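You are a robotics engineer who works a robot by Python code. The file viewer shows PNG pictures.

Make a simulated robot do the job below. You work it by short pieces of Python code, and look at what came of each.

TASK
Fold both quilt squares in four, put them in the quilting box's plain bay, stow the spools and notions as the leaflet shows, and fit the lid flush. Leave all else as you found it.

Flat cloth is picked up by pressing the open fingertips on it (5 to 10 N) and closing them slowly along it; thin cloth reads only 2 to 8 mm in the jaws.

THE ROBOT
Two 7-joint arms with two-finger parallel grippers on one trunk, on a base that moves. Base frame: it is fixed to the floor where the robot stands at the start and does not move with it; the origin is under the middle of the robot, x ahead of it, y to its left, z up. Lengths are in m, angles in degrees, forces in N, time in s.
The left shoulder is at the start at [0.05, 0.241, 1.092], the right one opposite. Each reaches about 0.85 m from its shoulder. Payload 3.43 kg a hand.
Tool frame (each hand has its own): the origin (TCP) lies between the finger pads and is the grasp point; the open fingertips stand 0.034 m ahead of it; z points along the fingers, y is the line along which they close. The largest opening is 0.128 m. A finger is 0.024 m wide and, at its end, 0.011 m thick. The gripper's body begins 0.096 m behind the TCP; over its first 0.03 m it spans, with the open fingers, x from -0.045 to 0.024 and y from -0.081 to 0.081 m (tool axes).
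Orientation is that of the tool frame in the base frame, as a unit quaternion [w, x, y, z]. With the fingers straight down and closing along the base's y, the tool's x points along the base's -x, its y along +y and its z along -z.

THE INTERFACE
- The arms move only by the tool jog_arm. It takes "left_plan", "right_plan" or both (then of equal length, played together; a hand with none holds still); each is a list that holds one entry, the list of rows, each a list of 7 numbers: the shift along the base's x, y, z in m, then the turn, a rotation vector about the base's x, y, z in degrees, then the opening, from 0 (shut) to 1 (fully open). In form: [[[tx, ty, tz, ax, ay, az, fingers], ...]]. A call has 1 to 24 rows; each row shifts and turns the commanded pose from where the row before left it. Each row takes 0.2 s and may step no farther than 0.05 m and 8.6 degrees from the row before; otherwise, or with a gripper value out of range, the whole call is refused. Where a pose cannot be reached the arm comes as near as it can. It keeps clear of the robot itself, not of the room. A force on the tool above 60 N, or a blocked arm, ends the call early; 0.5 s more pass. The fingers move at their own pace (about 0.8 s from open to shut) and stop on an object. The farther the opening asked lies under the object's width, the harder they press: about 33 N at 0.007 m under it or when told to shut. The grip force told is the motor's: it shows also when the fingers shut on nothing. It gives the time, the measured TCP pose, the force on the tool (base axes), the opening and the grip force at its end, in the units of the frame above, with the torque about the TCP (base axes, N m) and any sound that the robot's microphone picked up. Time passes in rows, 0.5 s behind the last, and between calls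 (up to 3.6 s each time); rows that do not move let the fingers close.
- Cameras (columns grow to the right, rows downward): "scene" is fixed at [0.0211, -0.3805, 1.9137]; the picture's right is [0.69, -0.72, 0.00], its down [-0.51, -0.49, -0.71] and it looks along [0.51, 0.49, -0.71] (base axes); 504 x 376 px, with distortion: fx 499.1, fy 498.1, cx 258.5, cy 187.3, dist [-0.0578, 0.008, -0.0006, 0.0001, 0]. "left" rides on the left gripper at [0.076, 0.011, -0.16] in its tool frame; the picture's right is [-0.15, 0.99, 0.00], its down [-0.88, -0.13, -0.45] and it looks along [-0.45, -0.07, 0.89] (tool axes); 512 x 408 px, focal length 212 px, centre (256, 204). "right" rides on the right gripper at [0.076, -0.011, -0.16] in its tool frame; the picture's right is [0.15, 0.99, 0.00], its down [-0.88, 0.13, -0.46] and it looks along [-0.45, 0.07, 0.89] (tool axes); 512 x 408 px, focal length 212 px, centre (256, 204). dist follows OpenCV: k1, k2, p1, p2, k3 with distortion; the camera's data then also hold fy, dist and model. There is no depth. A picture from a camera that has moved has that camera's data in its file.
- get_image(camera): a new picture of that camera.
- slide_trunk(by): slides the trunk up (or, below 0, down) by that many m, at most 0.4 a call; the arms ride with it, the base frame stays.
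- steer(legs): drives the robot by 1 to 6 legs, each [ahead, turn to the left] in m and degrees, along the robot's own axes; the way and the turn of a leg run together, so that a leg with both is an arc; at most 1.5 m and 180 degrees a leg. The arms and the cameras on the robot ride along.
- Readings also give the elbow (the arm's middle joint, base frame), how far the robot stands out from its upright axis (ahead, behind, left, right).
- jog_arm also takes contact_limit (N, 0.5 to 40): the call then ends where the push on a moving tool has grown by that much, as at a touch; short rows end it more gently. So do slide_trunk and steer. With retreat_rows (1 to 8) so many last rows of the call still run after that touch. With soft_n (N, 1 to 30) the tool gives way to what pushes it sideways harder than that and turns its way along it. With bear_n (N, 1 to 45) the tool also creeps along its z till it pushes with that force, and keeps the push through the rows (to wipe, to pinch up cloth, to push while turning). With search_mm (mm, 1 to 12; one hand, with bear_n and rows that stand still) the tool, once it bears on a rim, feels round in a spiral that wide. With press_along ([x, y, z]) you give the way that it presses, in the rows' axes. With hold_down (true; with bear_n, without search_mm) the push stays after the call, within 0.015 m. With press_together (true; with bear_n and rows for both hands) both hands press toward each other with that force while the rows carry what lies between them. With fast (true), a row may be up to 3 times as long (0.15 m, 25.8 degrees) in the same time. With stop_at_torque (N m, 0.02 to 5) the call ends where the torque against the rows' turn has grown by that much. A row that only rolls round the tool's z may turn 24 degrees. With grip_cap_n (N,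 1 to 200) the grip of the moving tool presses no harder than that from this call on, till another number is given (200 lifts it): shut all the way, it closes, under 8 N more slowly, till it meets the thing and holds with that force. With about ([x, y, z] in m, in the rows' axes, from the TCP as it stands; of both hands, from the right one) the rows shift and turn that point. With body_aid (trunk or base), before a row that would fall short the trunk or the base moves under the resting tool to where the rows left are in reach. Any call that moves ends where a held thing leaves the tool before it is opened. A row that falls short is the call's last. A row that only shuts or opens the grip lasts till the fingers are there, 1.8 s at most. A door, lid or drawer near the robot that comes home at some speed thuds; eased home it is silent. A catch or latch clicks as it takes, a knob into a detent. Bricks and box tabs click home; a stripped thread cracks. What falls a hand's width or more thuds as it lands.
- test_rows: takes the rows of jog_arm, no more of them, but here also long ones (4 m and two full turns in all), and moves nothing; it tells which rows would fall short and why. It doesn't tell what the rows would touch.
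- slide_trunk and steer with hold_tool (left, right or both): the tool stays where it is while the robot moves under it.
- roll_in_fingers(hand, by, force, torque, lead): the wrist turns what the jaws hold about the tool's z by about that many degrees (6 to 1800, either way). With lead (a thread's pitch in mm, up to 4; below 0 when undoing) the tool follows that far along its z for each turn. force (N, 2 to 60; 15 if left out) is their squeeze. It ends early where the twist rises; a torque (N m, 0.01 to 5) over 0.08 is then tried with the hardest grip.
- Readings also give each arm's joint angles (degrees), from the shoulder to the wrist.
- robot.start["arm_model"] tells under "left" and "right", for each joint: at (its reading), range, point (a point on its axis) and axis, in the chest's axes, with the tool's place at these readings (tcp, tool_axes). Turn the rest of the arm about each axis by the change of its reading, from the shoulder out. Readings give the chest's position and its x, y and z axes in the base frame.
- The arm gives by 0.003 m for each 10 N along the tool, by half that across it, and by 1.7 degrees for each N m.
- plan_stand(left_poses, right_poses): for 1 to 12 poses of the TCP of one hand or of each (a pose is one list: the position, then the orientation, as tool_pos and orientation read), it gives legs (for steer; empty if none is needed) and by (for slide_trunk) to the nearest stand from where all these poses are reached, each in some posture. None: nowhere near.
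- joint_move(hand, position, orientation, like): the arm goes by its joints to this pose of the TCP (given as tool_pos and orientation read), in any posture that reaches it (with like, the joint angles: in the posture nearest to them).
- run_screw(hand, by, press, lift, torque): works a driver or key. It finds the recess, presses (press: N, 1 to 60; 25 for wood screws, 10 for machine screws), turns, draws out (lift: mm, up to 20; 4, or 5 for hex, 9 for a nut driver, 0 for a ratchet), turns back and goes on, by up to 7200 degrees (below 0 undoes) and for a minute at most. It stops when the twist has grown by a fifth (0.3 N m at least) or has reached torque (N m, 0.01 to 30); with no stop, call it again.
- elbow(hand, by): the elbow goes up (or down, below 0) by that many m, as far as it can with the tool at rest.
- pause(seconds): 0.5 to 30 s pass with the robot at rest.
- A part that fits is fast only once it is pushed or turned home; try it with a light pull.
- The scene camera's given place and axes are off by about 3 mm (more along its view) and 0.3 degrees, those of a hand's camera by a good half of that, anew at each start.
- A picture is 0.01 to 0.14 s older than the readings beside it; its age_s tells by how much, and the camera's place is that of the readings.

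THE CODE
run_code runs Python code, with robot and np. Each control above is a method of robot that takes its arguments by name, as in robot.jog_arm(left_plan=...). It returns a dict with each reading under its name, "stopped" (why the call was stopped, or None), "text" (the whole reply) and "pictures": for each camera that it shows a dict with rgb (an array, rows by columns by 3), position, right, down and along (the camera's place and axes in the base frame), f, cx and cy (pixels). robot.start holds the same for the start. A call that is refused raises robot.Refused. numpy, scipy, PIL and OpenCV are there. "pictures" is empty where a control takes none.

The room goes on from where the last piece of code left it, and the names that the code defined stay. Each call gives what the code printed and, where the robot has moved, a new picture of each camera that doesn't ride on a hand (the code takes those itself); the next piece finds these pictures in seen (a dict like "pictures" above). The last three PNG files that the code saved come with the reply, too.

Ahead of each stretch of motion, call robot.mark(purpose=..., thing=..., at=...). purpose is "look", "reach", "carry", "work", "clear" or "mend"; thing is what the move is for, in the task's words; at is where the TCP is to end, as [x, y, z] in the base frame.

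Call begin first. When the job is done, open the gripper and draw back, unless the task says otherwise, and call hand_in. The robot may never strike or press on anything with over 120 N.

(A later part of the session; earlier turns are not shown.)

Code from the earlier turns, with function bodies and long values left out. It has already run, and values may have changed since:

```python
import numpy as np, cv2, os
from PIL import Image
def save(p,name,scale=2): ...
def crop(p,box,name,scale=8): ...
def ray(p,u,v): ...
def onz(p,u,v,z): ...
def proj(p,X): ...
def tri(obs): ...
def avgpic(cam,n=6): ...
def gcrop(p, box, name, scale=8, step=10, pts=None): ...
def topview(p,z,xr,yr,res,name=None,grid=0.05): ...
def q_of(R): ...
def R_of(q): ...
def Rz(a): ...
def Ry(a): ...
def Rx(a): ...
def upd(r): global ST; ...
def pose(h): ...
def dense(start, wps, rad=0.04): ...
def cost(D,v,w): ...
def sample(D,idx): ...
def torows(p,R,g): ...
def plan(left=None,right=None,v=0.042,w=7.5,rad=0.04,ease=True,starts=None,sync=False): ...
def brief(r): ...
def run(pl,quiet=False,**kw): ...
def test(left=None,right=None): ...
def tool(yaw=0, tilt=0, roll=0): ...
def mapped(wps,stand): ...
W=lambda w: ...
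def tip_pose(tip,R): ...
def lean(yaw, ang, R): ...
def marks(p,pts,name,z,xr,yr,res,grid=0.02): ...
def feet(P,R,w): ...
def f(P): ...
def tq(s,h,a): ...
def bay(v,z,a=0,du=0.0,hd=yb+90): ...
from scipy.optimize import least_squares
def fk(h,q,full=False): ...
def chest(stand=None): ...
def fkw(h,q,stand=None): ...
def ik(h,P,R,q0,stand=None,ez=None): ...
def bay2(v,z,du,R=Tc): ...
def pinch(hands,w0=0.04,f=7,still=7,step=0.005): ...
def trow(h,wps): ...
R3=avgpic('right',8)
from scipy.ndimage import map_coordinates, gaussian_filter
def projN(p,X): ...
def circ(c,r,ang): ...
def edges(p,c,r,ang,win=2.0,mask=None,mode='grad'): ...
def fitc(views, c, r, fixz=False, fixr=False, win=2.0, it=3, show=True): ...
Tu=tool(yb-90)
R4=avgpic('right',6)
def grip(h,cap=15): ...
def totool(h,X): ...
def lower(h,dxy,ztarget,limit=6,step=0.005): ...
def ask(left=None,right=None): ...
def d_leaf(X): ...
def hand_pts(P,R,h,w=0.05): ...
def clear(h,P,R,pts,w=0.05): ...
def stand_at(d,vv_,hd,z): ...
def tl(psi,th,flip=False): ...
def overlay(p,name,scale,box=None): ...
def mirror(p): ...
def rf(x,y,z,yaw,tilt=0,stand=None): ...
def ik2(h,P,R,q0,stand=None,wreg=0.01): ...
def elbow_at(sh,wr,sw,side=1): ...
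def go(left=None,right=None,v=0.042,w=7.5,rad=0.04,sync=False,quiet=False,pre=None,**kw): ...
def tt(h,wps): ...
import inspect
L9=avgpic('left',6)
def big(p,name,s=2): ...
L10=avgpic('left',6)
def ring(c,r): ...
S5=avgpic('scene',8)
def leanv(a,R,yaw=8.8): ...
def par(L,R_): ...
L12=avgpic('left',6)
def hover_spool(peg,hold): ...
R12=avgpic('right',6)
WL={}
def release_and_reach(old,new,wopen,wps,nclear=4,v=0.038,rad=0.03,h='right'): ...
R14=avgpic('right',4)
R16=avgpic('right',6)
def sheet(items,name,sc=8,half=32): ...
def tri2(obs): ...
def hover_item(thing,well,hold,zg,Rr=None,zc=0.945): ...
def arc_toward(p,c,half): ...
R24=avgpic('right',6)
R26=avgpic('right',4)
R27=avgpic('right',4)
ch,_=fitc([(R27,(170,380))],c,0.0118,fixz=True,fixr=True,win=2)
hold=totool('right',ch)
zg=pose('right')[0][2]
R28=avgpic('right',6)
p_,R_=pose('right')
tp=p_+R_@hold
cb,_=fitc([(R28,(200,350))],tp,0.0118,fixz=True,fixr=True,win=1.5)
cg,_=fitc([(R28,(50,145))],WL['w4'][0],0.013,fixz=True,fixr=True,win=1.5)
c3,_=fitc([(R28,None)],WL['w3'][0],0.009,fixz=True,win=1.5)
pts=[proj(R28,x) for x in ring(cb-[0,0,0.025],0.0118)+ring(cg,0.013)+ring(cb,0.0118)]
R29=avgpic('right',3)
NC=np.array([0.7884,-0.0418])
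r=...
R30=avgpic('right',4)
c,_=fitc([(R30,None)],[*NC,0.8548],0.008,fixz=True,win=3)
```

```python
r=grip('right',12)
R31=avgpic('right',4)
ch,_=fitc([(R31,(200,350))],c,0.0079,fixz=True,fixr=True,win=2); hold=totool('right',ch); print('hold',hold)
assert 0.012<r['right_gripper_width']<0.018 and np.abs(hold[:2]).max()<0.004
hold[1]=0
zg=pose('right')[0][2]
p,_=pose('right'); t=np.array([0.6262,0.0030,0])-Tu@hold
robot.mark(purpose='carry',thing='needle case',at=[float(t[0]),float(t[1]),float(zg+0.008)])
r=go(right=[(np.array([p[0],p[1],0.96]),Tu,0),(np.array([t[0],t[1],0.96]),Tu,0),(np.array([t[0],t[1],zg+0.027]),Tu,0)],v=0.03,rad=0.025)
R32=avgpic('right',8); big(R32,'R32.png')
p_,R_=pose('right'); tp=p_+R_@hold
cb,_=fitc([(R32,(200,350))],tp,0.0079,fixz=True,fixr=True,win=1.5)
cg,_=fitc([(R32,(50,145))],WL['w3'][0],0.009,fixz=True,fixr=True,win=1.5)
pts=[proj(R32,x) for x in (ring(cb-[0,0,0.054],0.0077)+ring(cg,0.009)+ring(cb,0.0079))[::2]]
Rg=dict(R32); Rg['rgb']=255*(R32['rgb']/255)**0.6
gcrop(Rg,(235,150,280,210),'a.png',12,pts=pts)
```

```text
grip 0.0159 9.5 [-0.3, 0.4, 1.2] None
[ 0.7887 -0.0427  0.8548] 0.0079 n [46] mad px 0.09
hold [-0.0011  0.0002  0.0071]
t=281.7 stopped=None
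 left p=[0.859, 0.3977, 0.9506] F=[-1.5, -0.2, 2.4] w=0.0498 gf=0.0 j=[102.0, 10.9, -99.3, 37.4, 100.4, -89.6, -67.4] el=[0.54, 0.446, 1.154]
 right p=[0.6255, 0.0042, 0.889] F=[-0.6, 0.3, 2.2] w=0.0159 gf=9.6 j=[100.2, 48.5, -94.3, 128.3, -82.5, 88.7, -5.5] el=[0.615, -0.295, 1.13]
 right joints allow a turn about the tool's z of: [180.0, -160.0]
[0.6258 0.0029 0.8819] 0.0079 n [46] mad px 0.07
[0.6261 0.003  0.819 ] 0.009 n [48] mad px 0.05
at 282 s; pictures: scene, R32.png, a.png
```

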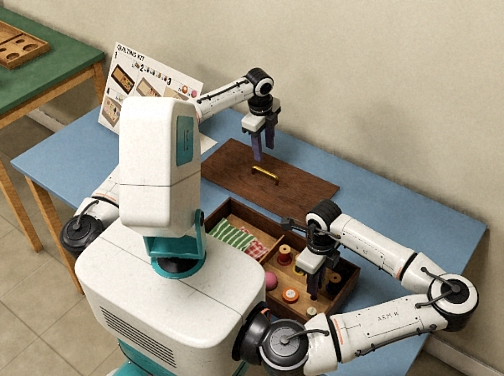

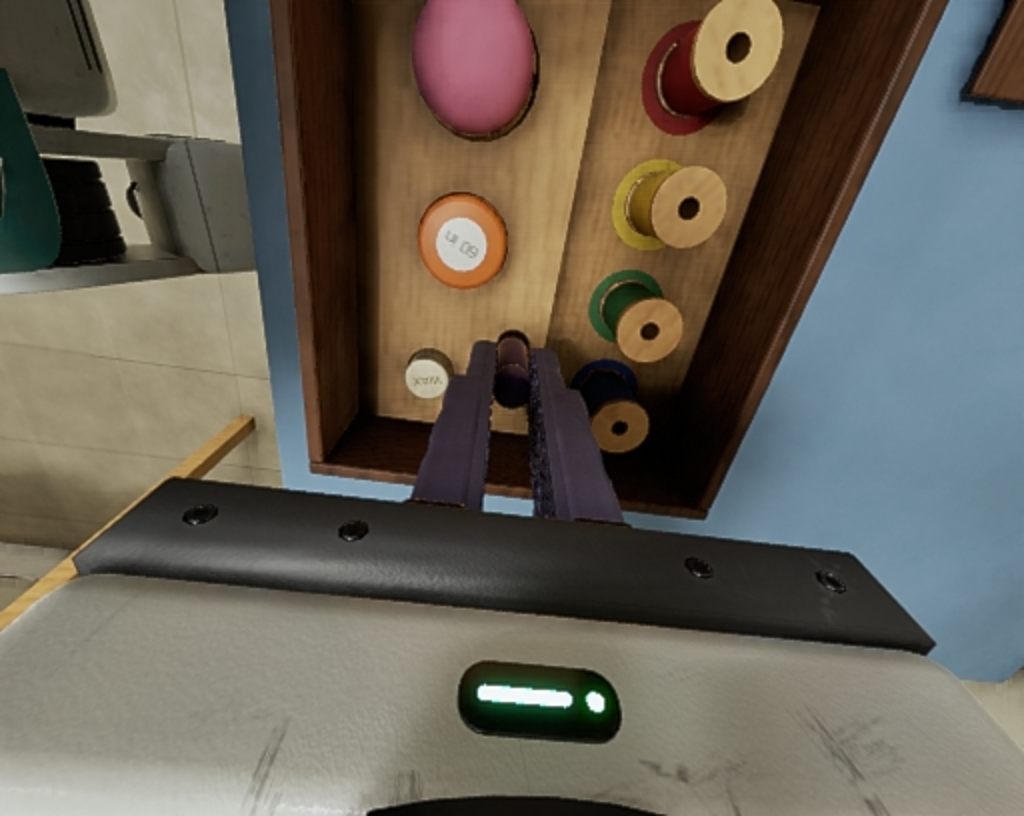

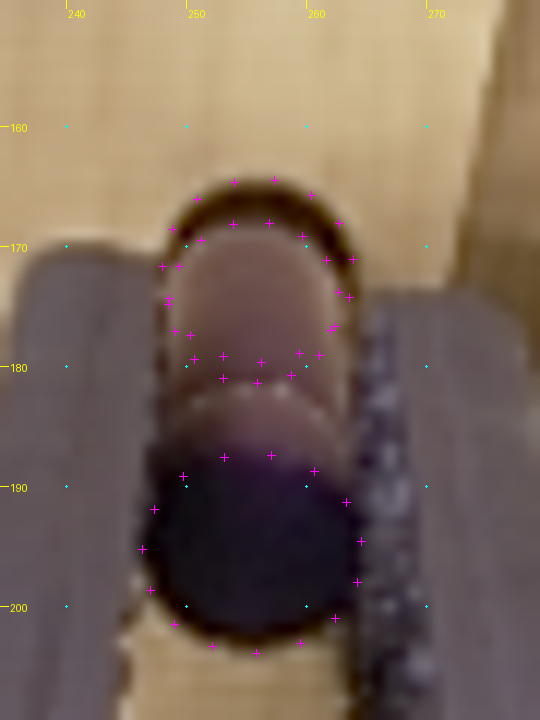

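```python
r=lower('right',(0.0001,0.0001),0.8690)
R33=avgpic('right',3); Rg=dict(R33); Rg['rgb']=255*(R33['rgb']/255)**0.6; gcrop(Rg,(225,140,295,220),'a.png',6)
S6=avgpic('scene',8)
gcrop(S5,(190,125,350,240),'lidS.png',6)
```

```text
t=283.1 stopped=None
 left p=[0.8589, 0.3975, 0.9504] F=[-1.5, 0.0, 2.4] w=0.0498 gf=0.1 j=[102.0, 10.9, -99.3, 37.4, 100.4, -89.6, -67.4] el=[0.54, 0.446, 1.154]
 right p=[0.6254, 0.0042, 0.8699] F=[-0.3, 0.3, 4.2] w=0.0159 gf=9.7 j=[98.6, 48.5, -96.7, 128.7, -85.6, 86.5, -5.3] el=[0.616, -0.295, 1.124]
 right joints allow a turn about the tool's z of: [180.0, -160.0]
at 283 s; pictures: scene, a.png, lidS.png
```

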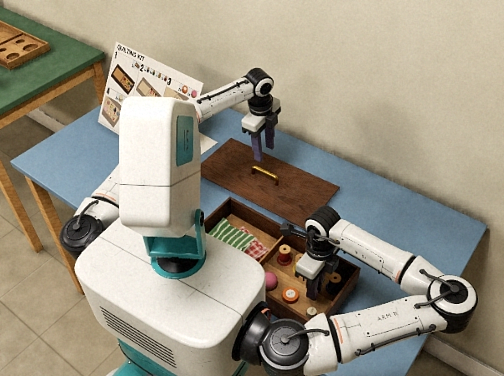

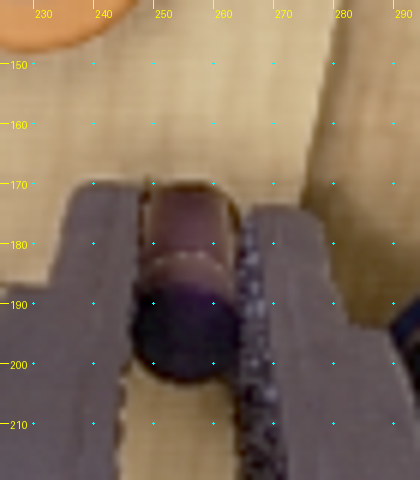

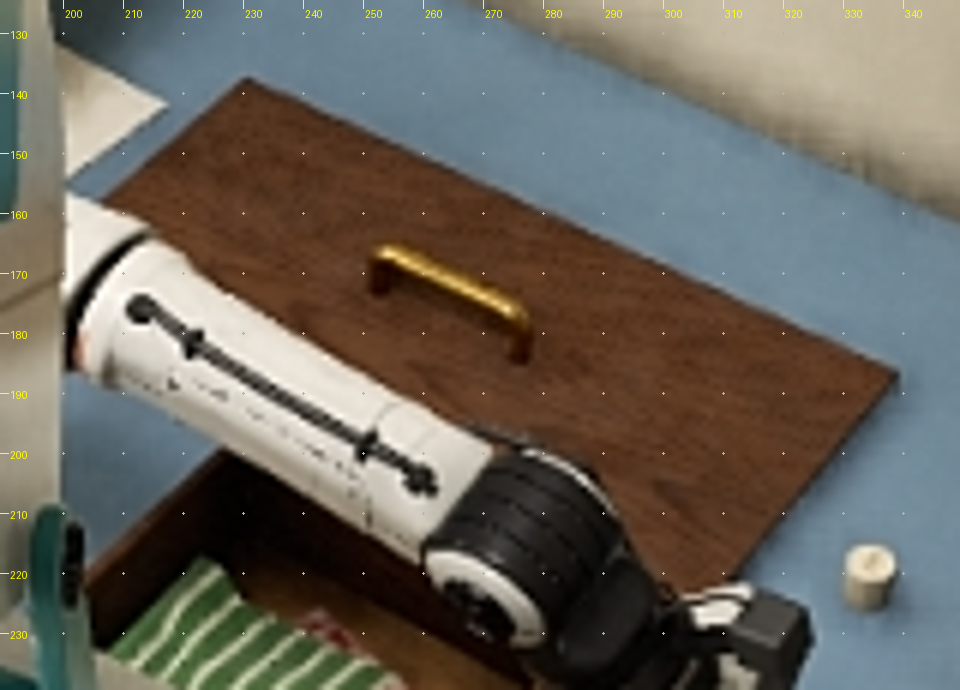

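```python
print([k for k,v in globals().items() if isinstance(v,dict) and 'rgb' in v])
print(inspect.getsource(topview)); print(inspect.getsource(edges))
gcrop(S6,(195,190,285,280),'a.png',10)
gcrop(L12,(0,160,170,310),'b.png',6)
import os; print(sorted([(round(os.path.getmtime(f)),f) for f in os.listdir('.') if f.endswith('.png')]))
```

```text
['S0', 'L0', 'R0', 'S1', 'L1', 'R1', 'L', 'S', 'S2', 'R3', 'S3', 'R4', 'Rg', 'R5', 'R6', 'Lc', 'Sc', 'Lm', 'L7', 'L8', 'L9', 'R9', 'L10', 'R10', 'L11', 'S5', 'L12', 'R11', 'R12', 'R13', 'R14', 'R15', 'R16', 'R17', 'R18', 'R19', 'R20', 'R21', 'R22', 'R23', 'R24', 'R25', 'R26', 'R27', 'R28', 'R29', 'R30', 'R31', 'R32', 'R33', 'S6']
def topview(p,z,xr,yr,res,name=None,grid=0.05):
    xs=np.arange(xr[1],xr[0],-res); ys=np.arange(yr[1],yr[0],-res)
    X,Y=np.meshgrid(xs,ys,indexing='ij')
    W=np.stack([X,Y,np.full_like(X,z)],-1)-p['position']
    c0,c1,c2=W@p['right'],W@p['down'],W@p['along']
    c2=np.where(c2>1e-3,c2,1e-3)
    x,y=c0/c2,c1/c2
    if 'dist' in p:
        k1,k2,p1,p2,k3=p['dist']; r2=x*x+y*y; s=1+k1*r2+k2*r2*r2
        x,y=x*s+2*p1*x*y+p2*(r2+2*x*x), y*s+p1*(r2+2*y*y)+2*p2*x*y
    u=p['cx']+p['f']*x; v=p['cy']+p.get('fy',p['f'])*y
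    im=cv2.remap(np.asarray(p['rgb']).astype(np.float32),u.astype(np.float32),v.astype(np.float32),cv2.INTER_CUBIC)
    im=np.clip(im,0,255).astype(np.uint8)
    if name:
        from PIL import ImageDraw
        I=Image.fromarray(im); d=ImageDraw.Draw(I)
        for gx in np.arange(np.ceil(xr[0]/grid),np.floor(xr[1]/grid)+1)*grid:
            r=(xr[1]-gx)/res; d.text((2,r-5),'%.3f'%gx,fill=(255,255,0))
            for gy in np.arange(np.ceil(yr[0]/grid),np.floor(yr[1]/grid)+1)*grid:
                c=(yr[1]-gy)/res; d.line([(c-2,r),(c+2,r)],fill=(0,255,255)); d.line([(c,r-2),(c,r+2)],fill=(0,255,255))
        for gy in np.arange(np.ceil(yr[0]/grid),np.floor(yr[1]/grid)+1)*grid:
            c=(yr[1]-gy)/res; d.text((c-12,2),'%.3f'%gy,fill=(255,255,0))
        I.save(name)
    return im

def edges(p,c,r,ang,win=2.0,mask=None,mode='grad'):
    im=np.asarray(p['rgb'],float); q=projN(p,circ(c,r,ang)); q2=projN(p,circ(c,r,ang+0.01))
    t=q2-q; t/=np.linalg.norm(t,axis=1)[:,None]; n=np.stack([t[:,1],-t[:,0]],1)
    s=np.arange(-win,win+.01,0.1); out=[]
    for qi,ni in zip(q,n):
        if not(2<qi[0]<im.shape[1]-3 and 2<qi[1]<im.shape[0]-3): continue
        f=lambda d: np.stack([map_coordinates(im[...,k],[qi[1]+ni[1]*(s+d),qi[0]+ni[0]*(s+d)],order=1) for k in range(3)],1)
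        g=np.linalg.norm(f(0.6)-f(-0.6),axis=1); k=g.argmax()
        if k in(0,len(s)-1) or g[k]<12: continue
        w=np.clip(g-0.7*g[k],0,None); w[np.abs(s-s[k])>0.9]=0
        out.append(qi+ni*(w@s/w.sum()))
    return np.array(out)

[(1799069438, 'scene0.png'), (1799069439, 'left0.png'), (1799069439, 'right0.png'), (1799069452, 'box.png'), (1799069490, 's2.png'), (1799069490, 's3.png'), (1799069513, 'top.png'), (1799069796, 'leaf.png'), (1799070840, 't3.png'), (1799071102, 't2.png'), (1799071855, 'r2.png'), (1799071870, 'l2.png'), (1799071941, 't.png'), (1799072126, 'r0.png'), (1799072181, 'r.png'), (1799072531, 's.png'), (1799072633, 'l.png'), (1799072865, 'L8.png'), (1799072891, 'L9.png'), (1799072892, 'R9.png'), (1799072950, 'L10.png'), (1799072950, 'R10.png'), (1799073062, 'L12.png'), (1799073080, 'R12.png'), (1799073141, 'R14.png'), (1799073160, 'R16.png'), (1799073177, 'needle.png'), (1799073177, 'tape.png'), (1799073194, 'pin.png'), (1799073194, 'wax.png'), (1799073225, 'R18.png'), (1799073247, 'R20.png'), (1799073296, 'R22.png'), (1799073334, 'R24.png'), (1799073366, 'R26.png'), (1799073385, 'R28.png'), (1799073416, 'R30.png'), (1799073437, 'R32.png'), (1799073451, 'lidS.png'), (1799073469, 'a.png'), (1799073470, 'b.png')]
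at 283 s; pictures: a.png, b.png
```

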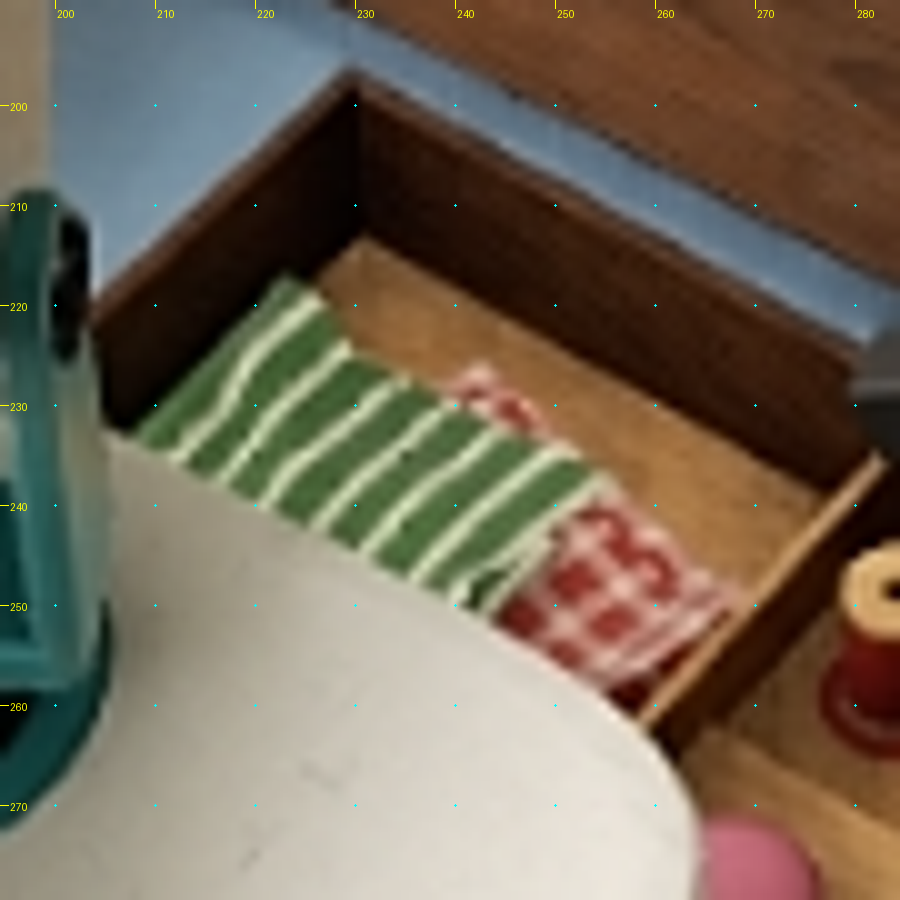

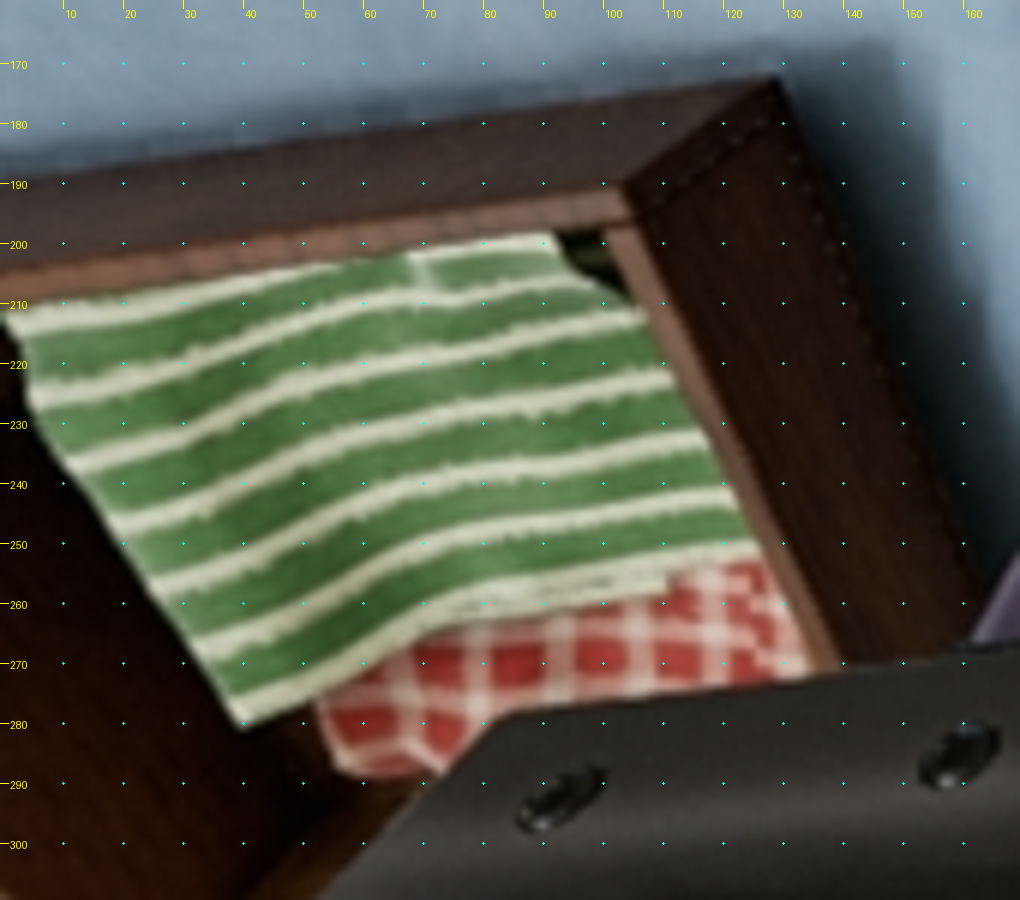

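```python
print(tri([(L12,40,280.5),(R16,283/2,88/2),(R24,519/2,83/2)]))
print(tri([(L12,40,280.5),(R16,283/2,88/2)]))
print(tri([(S6,255.5,237.5),(R16,573/2,137/2),(R24,800/2,132/2)]))
print(tri([(L12,54,287),(R16,293/2,172/2),(R24,487/2,165/2)]))
gcrop(R24,(230,0,440,150),'a.png',5)
for k in ('R3','R4','L1','R1','S3'):
    print(k,globals()[k]['position'])
```

```text
(array([0.5504, 0.2269, 0.8463]), [0.0021, 0.0009, 0.0019])
(array([0.5503, 0.228 , 0.8471]), [0.0013, 0.0013])
(array([0.6687, 0.2478, 0.8164]), [0.0047, 0.0024, 0.0024])
(array([0.5467, 0.1978, 0.8305]), [0.0013, 0.0024, 0.0013])
R3 [0.5274 0.3612 1.1334]
R4 [0.5619 0.4957 1.0612]
L1 [0.3991 0.9662 1.21  ]
R1 [0.5461 0.584  1.2037]
S3 [ 0.0211 -0.3805  1.9137]
at 283 s; pictures: a.png
```

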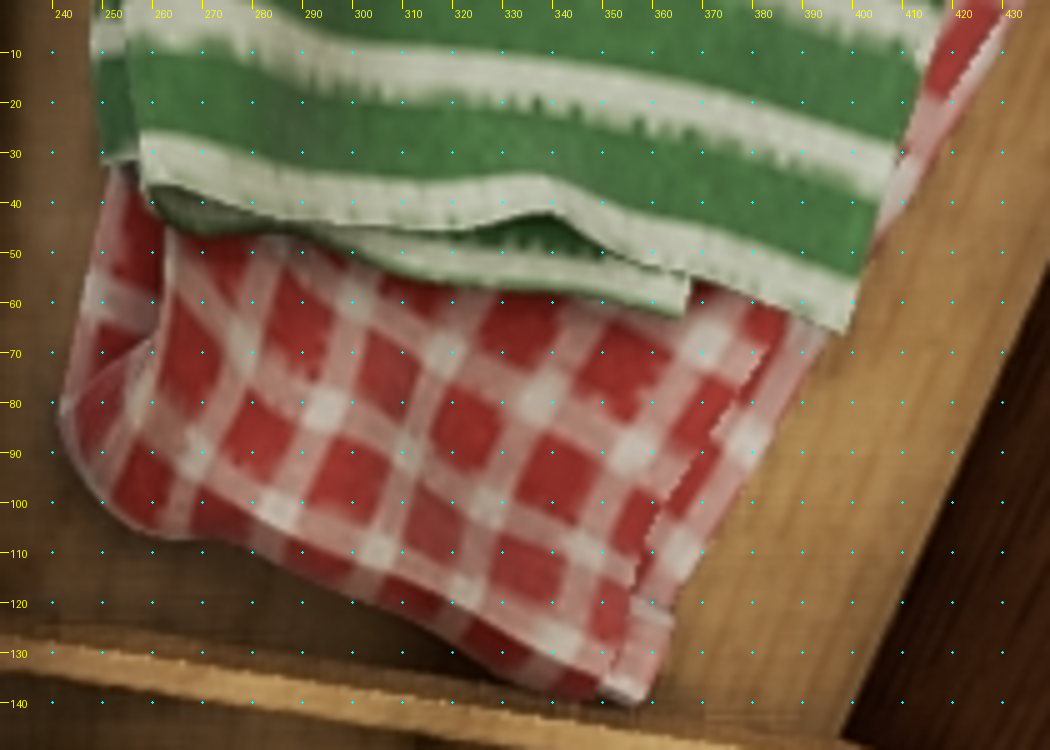

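View /tmp/leaf.png

```text
The path /tmp/leaf.png does not exist. Please provide a valid path.
```

```python
print(os.getcwd())
Image.open('leaf.png').save('a.png')
big(R3,'b.png'); big(R4,'c.png')
```

```text
/workdir/runs/start0
at 283 s; pictures: a.png, b.png, c.png
```

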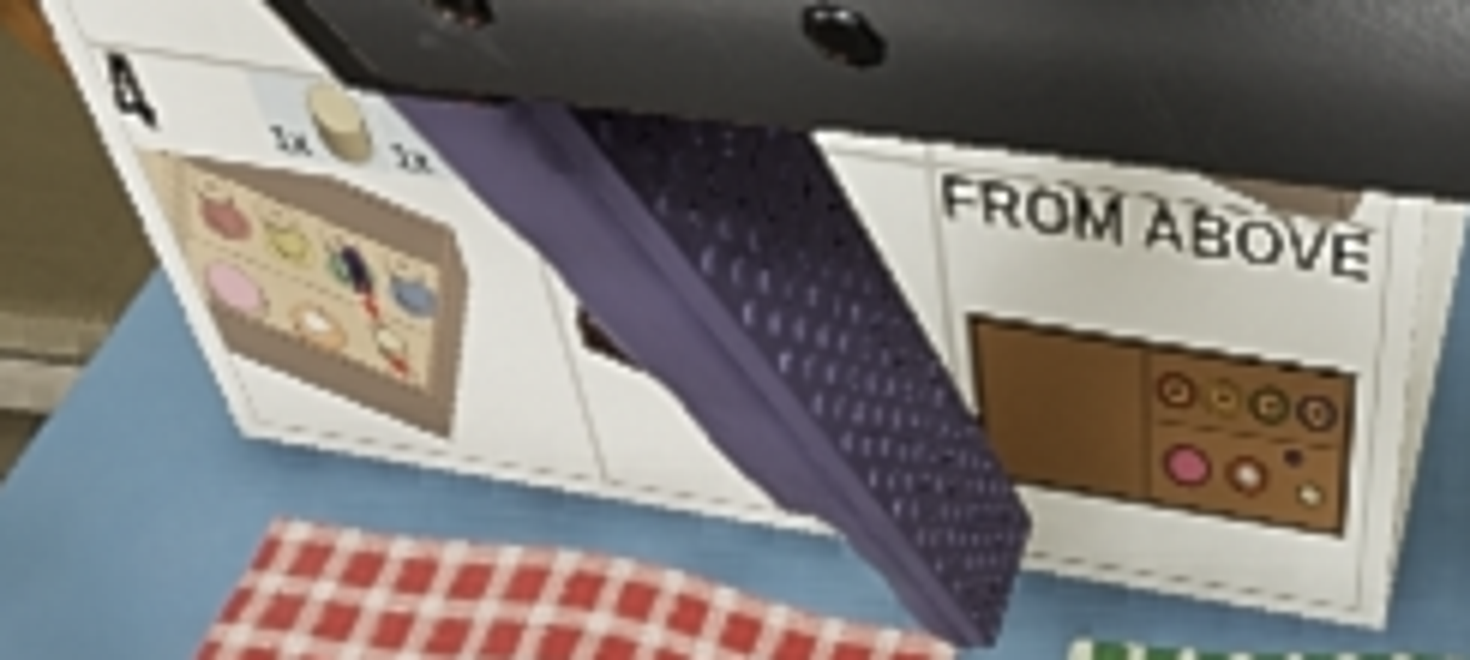

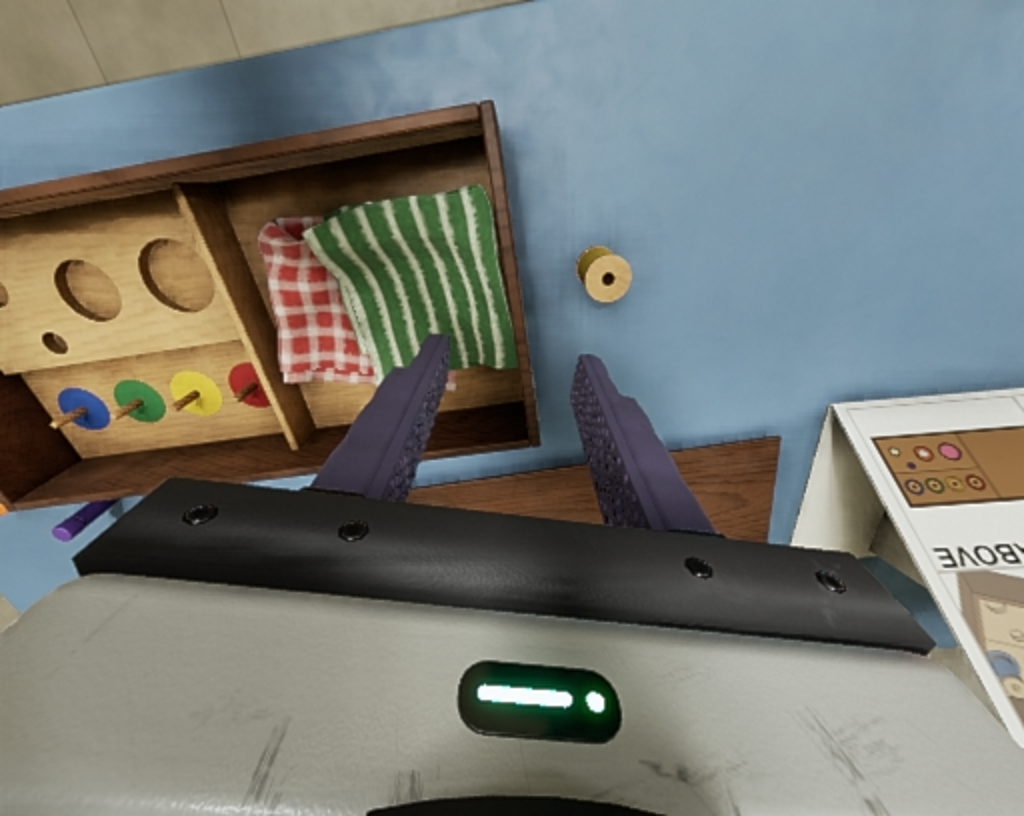

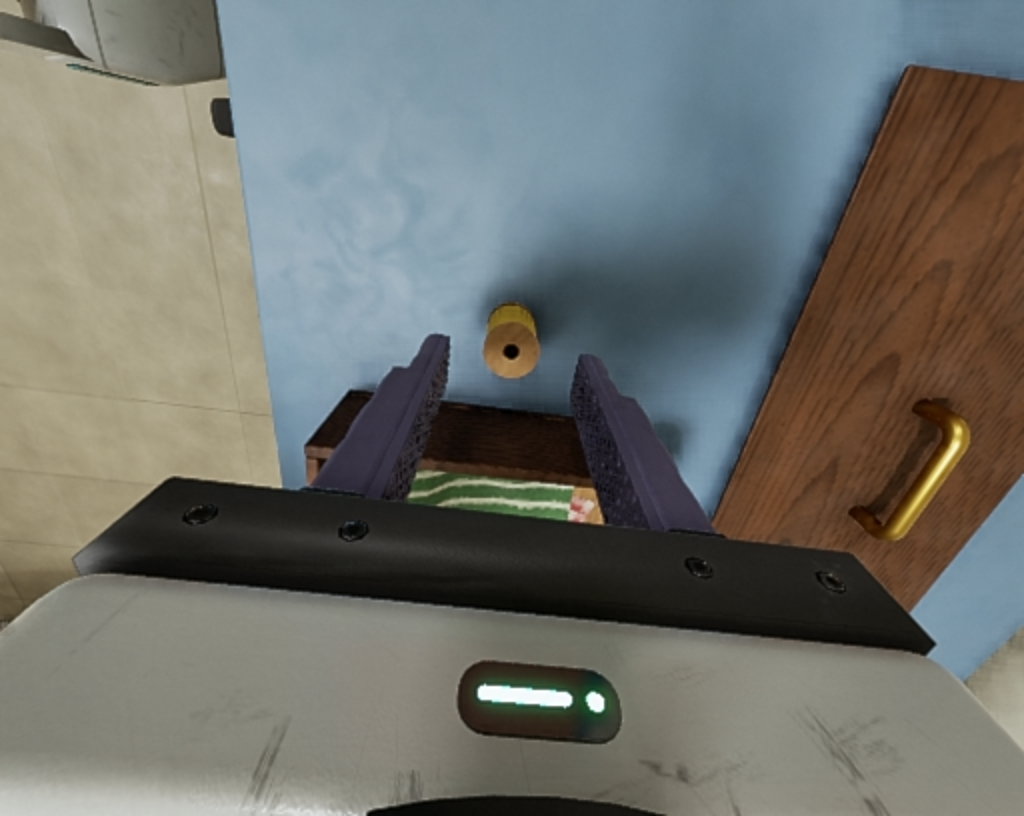

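```python
def line_edges(p,A,B,n=40,win=2.5,thr=10,t0=0.03,t1=0.97):
    im=np.asarray(p['rgb'],float); ts=np.linspace(t0,t1,n)[:,None]
    X=A+(B-A)*ts; dep=(X-p['position'])@p['along']
    q=projN(p,X); q2=projN(p,A+(B-A)*(ts+0.002))
    t=q2-q; t/=np.linalg.norm(t,axis=1)[:,None]; nn=np.stack([t[:,1],-t[:,0]],1)
    s=np.arange(-win,win+.01,0.1); out=[]
    for qi,ni,ti,de in zip(q,nn,t,dep):
        if de<0.03 or not(4<qi[0]<im.shape[1]-5 and 4<qi[1]<im.shape[0]-5): continue
        f=lambda d: np.mean([np.stack([map_coordinates(im[...,k],[qi[1]+ni[1]*(s+d)+ti[1]*a,qi[0]+ni[0]*(s+d)+ti[0]*a],order=1) for k in range(3)],1) for a in (-1,0,1)],0)
        g=np.linalg.norm(f(0.6)-f(-0.6),axis=1); k=g.argmax()
        if k in(0,len(s)-1) or g[k]<thr: continue
        w=np.clip(g-0.7*g[k],0,None); w[np.abs(s-s[k])>0.9]=0
        out.append(qi+ni*(w@s/w.sum()))
    return np.array(out)
def corners(x):
    cx,cy,yaw,w,l,z=x; R=Rz(yaw); c=np.array([cx,cy,z])
    return {k:c+R@[a*w/2,b*l/2,0] for k,(a,b) in dict(nl=(-1,1),fl=(1,1),fr=(1,-1),nr=(-1,-1)).items()}
SIDES=dict(n=('nr','nl'),f=('fr','fl'),l=('nl','fl'),r=('nr','fr'))
def fitrect(views,x0,free=(0,1,2,3,4,5),wins=(3,2,1.3),show=True):
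    # views: (pic, side, t0, t1)
    x=np.array(x0,float); free=list(free)
    for win in wins:
        C=corners(x)
        E=[(p,sd,[ray(p,*e) for e in line_edges(p,C[SIDES[sd][0]],C[SIDES[sd][1]],win=win,t0=a,t1=b)]) for p,sd,a,b in views]
        def parts(xx):
            C=corners(xx); out=[]
            for p,sd,rs in E:
                A,B=C[SIDES[sd][0]],C[SIDES[sd][1]]
                nrm=np.cross(A-p['position'],B-p['position']); nrm/=np.linalg.norm(nrm)
                sg=np.sign(nrm[:2]@((A+B)/2-[xx[0],xx[1],xx[5]])[:2])
                out.append(np.array([sg*(d@nrm)*p['f'] for o,d in rs]))
            return out
        def res(y):
            xx=x.copy(); xx[free]=y; return np.concatenate(parts(xx))
        sc=np.array([1e-3,1e-3,0.3,1e-3,1e-3,1e-3])[free]
        s=least_squares(res,x[free],loss='cauchy',f_scale=0.3,x_scale=sc); x[free]=s.x
    if show: print(np.round(x,4),[(sd,len(e),round(float(np.median(e)),2) if len(e) else None) for (p,sd,_),e in zip(E,parts(x))])
    return x
def drawrect(p,x,name,s=2):
    from PIL import ImageDraw
    I=Image.fromarray(np.clip(255*(np.clip(p['rgb'],0,255)/255)**0.8,0,255).astype(np.uint8)).resize((p['rgb'].shape[1]*s,p['rgb'].shape[0]*s),Image.BICUBIC); d=ImageDraw.Draw(I)
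    for xx in (x if isinstance(x,list) else [x]):
      C=corners(xx)
      for a,b in SIDES.values():
        X=C[a]+(C[b]-C[a])*np.linspace(0,1,41)[:,None]; X=X[(X-p['position'])@p['along']>0.03]
        for u,v in (projN(p,X) if len(X) else []): d.ellipse([(u+.5)*s-1,(v+.5)*s-1,(u+.5)*s+1,(v+.5)*s+1],fill=(0,255,255))
    I.save(name)
lid0=[0.859,0.398,8.8,0.209,0.425,0.813]
print('scene'); ls=fitrect([(S6,'n',.05,.75),(S6,'f',.03,.97),(S6,'l',.5,.97),(S6,'r',.03,.97)],lid0,free=(0,1,2,3,4))
print('right cam'); lr=fitrect([(R26,'n',.01,.2),(R26,'f',.01,.25),(R26,'r',.03,.97),(R16,'n',.01,.28),(R16,'r',.03,.9),(R12,'n',.01,.1),(R12,'r',.02,.5)],ls,free=(0,1,2,3,5))
print('left cam'); ll=fitrect([(L12,'n',.35,.85),(L12,'f',.35,.85)],lr,free=(0,2,5))
drawrect(R26,lr,'a.png'); drawrect(L12,ll,'b.png')
```

```text
scene
[0.8583 0.3988 9.0842 0.2127 0.4308 0.813 ] [('n', 40, 0.0), ('f', 36, -0.01), ('l', 40, 0.0), ('r', 27, -0.03)]
right cam
[0.8669 0.3988 8.8571 0.2175 0.4308 0.8032] [('n', 32, -0.01), ('f', 35, 0.0), ('r', 40, 0.17), ('n', 33, 0.18), ('r', 40, -0.11), ('n', 35, -0.14), ('r', 34, -0.27)]
left cam
[0.8671 0.3988 8.6386 0.2175 0.4308 0.8093] [('n', 40, 0.01), ('f', 33, -0.0)]
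at 283 s; pictures: a.png, b.png
```

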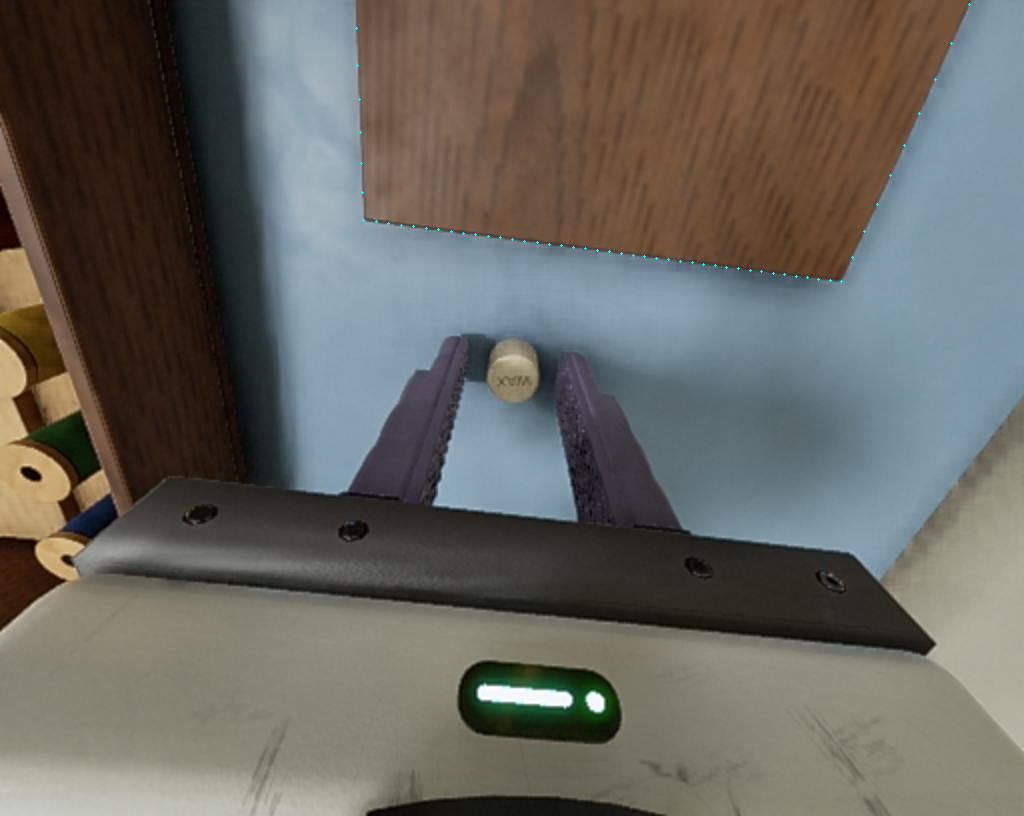

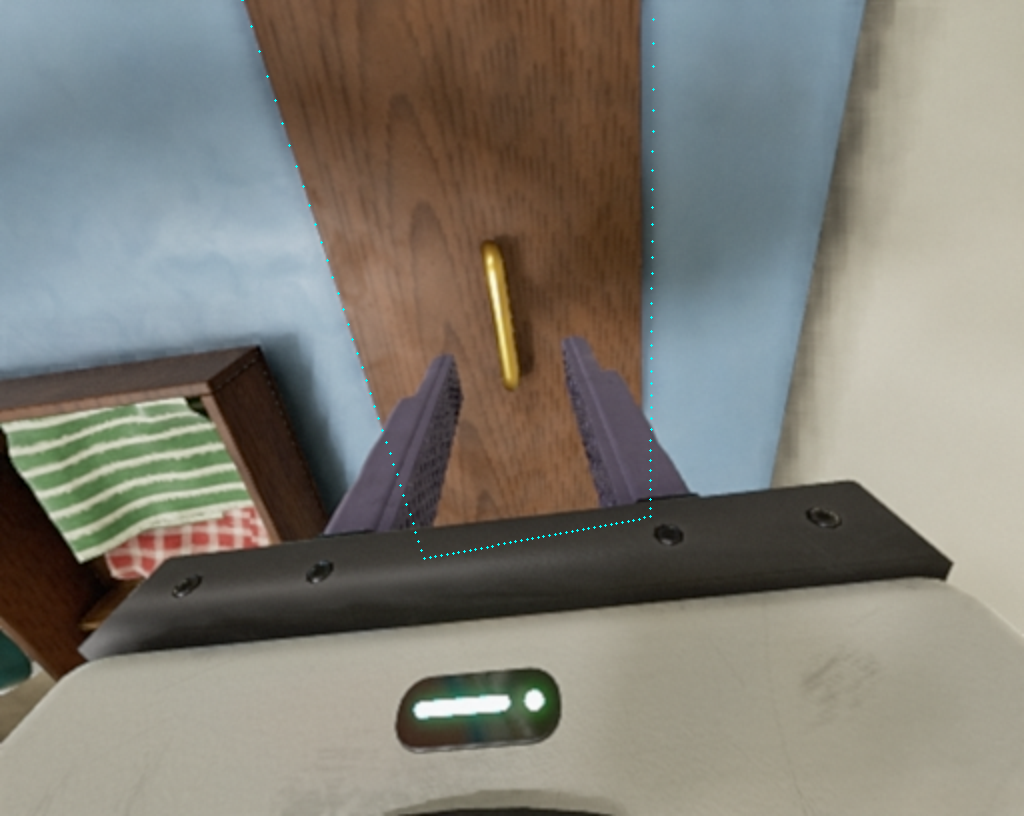

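```python
def gam(p,g=0.6):
    q=dict(p); q['rgb']=255*(np.clip(np.asarray(p['rgb'],float),0,255)/255)**g; return q
def multi(items,name,cols=3):
    ims=[]
    for p,box,sc,pts in items:
        gcrop(p,box,'_t.png',sc,pts=pts); ims.append(Image.open('_t.png').copy())
    w=max(i.width for i in ims); h=max(i.height for i in ims); rows=(len(ims)+cols-1)//cols
    S_=Image.new('RGB',(w*min(cols,len(ims)),h*rows))
    for i,im in enumerate(ims): S_.paste(im,((i%cols)*w,(i//cols)*h))
    S_.save(name); os.remove('_t.png')
multi([(gam(R16),(350,145,400,195),9,None),(gam(R12),(392,48,442,98),9,None),(gam(R32),(462,15,512,65),9,None),(gam(R26),(165,80,215,130),9,None),(gam(R26),(395,105,445,155),9,None),(gam(R24),(445,145,495,195),9,None)],'a.png')
multi([(gam(R14),(440,0,512,30),9,None),(gam(L10),(0,300,72,350),9,None),(gam(L9),(80,210,152,260),9,None),(gam(R4),(430,20,502,70),9,None)],'b.png',2)
```

```text
at 283 s; pictures: a.png, b.png
```

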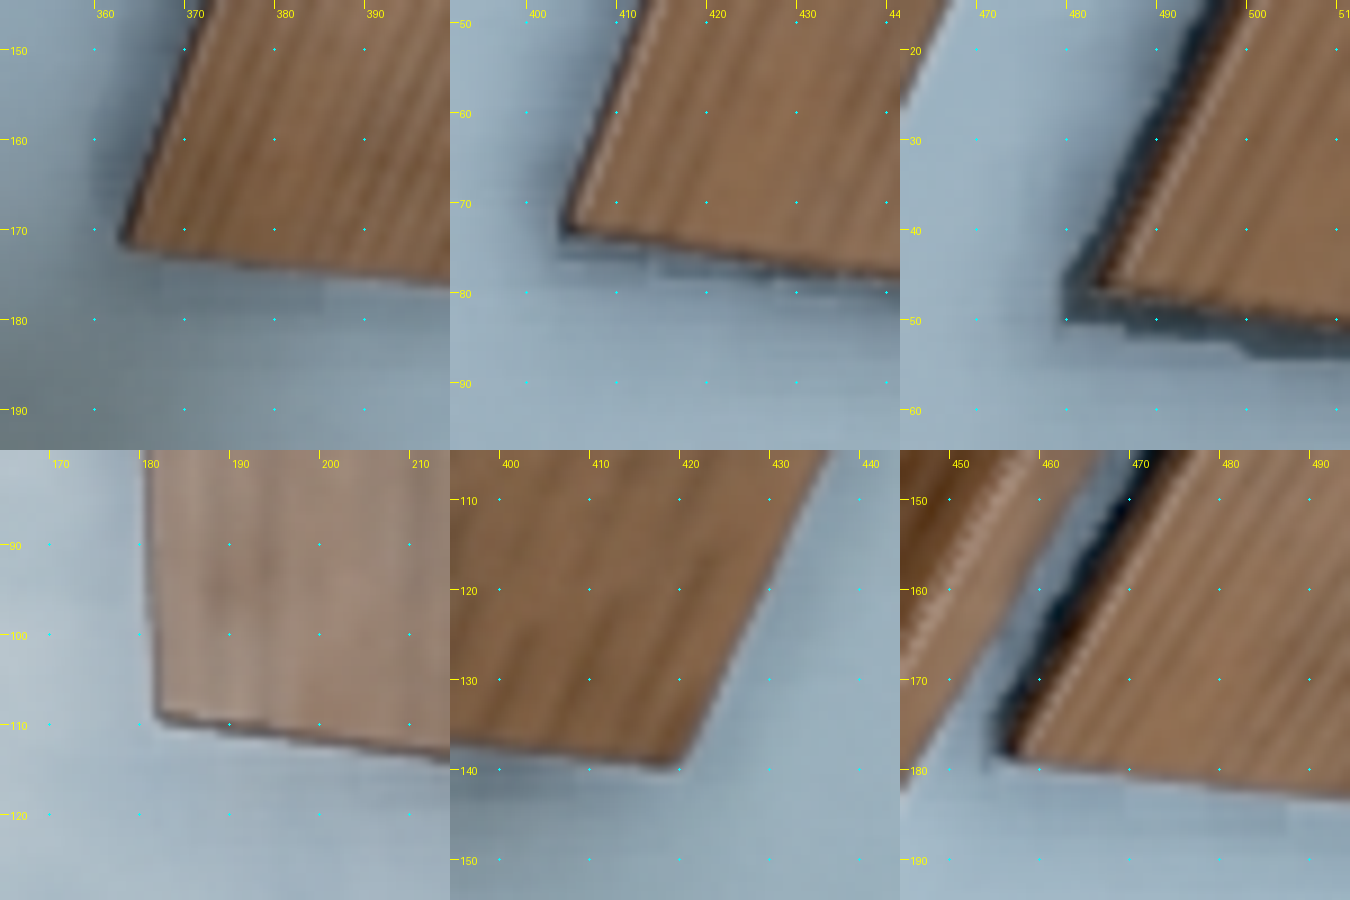

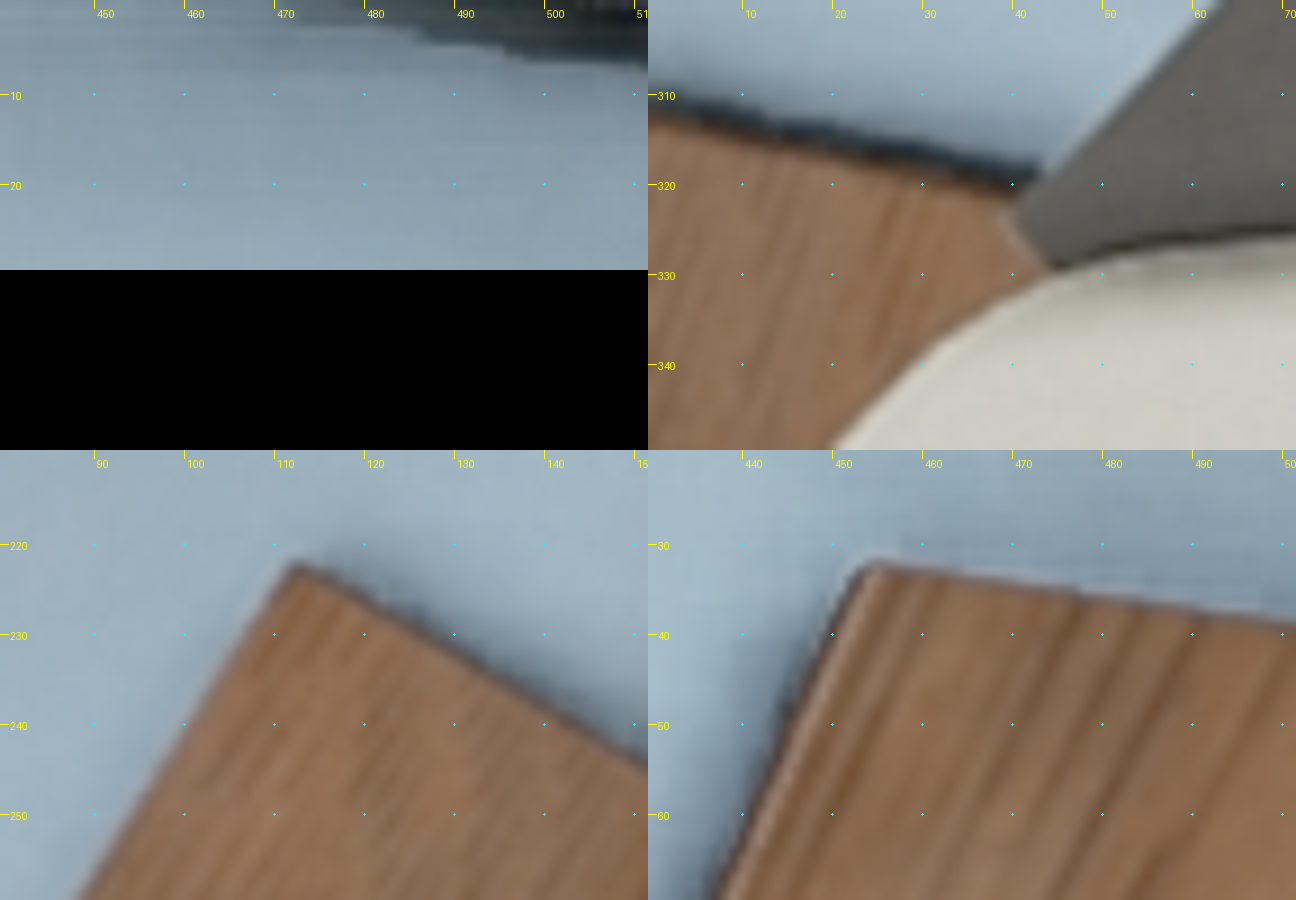

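```python
print(tri([(R16,364.3,172),(R12,405.8,72.7),(R32,484.8,46.3),(R26,182,109.3),(R24,457.8,178.5)]))
print(tri([(R26,420,139.7),(L9,112,222)]))
print(tri([(R4,454.5,32),(R3,779/2,436/2)]))
for z in (0.810,0.813,0.816):
    x0=[0.861,0.399,8.8,0.211,0.427,z]
    print(z)
    fitrect([(R26,'n',.01,.2),(R26,'f',.01,.25),(R26,'r',.03,.97)],x0,free=(0,1,2,3))
    fitrect([(L12,'n',.35,.85),(L12,'f',.35,.85)],x0,free=(0,2,3))
    fitrect([(S6,'n',.05,.75),(S6,'f',.03,.97),(S6,'l',.5,.97),(S6,'r',.03,.97)],x0,free=(0,1,2,3,4))
box0=[0.6165,0.153,7.3,0.209,0.425,0.873]
drawrect(R32,box0,'a.png'); drawrect(R24,box0,'b.png'); drawrect(L12,box0,'c.png')
```

```text
(array([0.7954, 0.1721, 0.8102]), [0.0005, 0.0003, 0.0005, 0.0015, 0.0011])
(array([0.9981, 0.203 , 0.8131]), [0.0009, 0.0009])
(array([0.7321, 0.5979, 0.8048]), [0.0008, 0.0008])
0.81
[0.8607 0.3964 8.9297 0.2083 0.427  0.81  ] [('n', 1, -0.0), ('f', 8, 0.01), ('r', 40, 0.01)]
[0.8633 0.399  8.4879 0.2098 0.427  0.81  ] [('n', 40, -0.0), ('f', 40, -0.01)]
[0.8606 0.4009 9.0846 0.2133 0.432  0.81  ] [('n', 40, 0.0), ('f', 36, -0.01), ('l', 40, 0.0), ('r', 27, -0.03)]
0.813
[0.8627 0.397  8.924  0.2109 0.427  0.813 ] [('n', 2, -0.0), ('f', 34, 0.0), ('r', 40, 0.01)]
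[0.8632 0.399  8.4893 0.2077 0.427  0.813 ] [('n', 40, -0.0), ('f', 40, -0.02)]
[0.8583 0.3988 9.0841 0.2127 0.4308 0.813 ] [('n', 40, 0.0), ('f', 36, -0.01), ('l', 40, 0.0), ('r', 27, -0.03)]
0.816
[0.8701 0.3984 8.9142 0.1913 0.427  0.816 ] [('n', 4, -0.03), ('f', 33, 0.02), ('r', 40, -0.0)]
[0.8604 0.399  8.4715 0.211  0.427  0.816 ] [('n', 4, -0.01), ('f', 40, -0.01)]
[0.856  0.3967 9.0841 0.2121 0.4296 0.816 ] [('n', 40, 0.0), ('f', 36, -0.01), ('l', 40, 0.0), ('r', 27, -0.03)]
Traceback (most recent call last):
  File "code115", line 11, in <module>
    drawrect(R32,box0,'a.png'); drawrect(R24,box0,'b.png'); drawrect(L12,box0,'c.png')
    ~~~~~~~~^^^^^^^^^^^^^^^^^^
  File "code113", line 43, in drawrect
    C=corners(xx)
  File "code113", line 16, in corners
    cx,cy,yaw,w,l,z=x; R=Rz(yaw); c=np.array([cx,cy,z])
    ^^^^^^^^^^^^^^^
TypeError: cannot unpack non-iterable float object
at 283 s; pictures: none, as the robot has not moved
```

```python
box0=np.array([0.6165,0.153,7.3,0.209,0.425,0.873])
drawrect(R32,box0,'a.png'); drawrect(R24,box0,'b.png'); drawrect(L12,box0,'c.png')
```

```text
at 283 s; pictures: a.png, b.png, c.png
```

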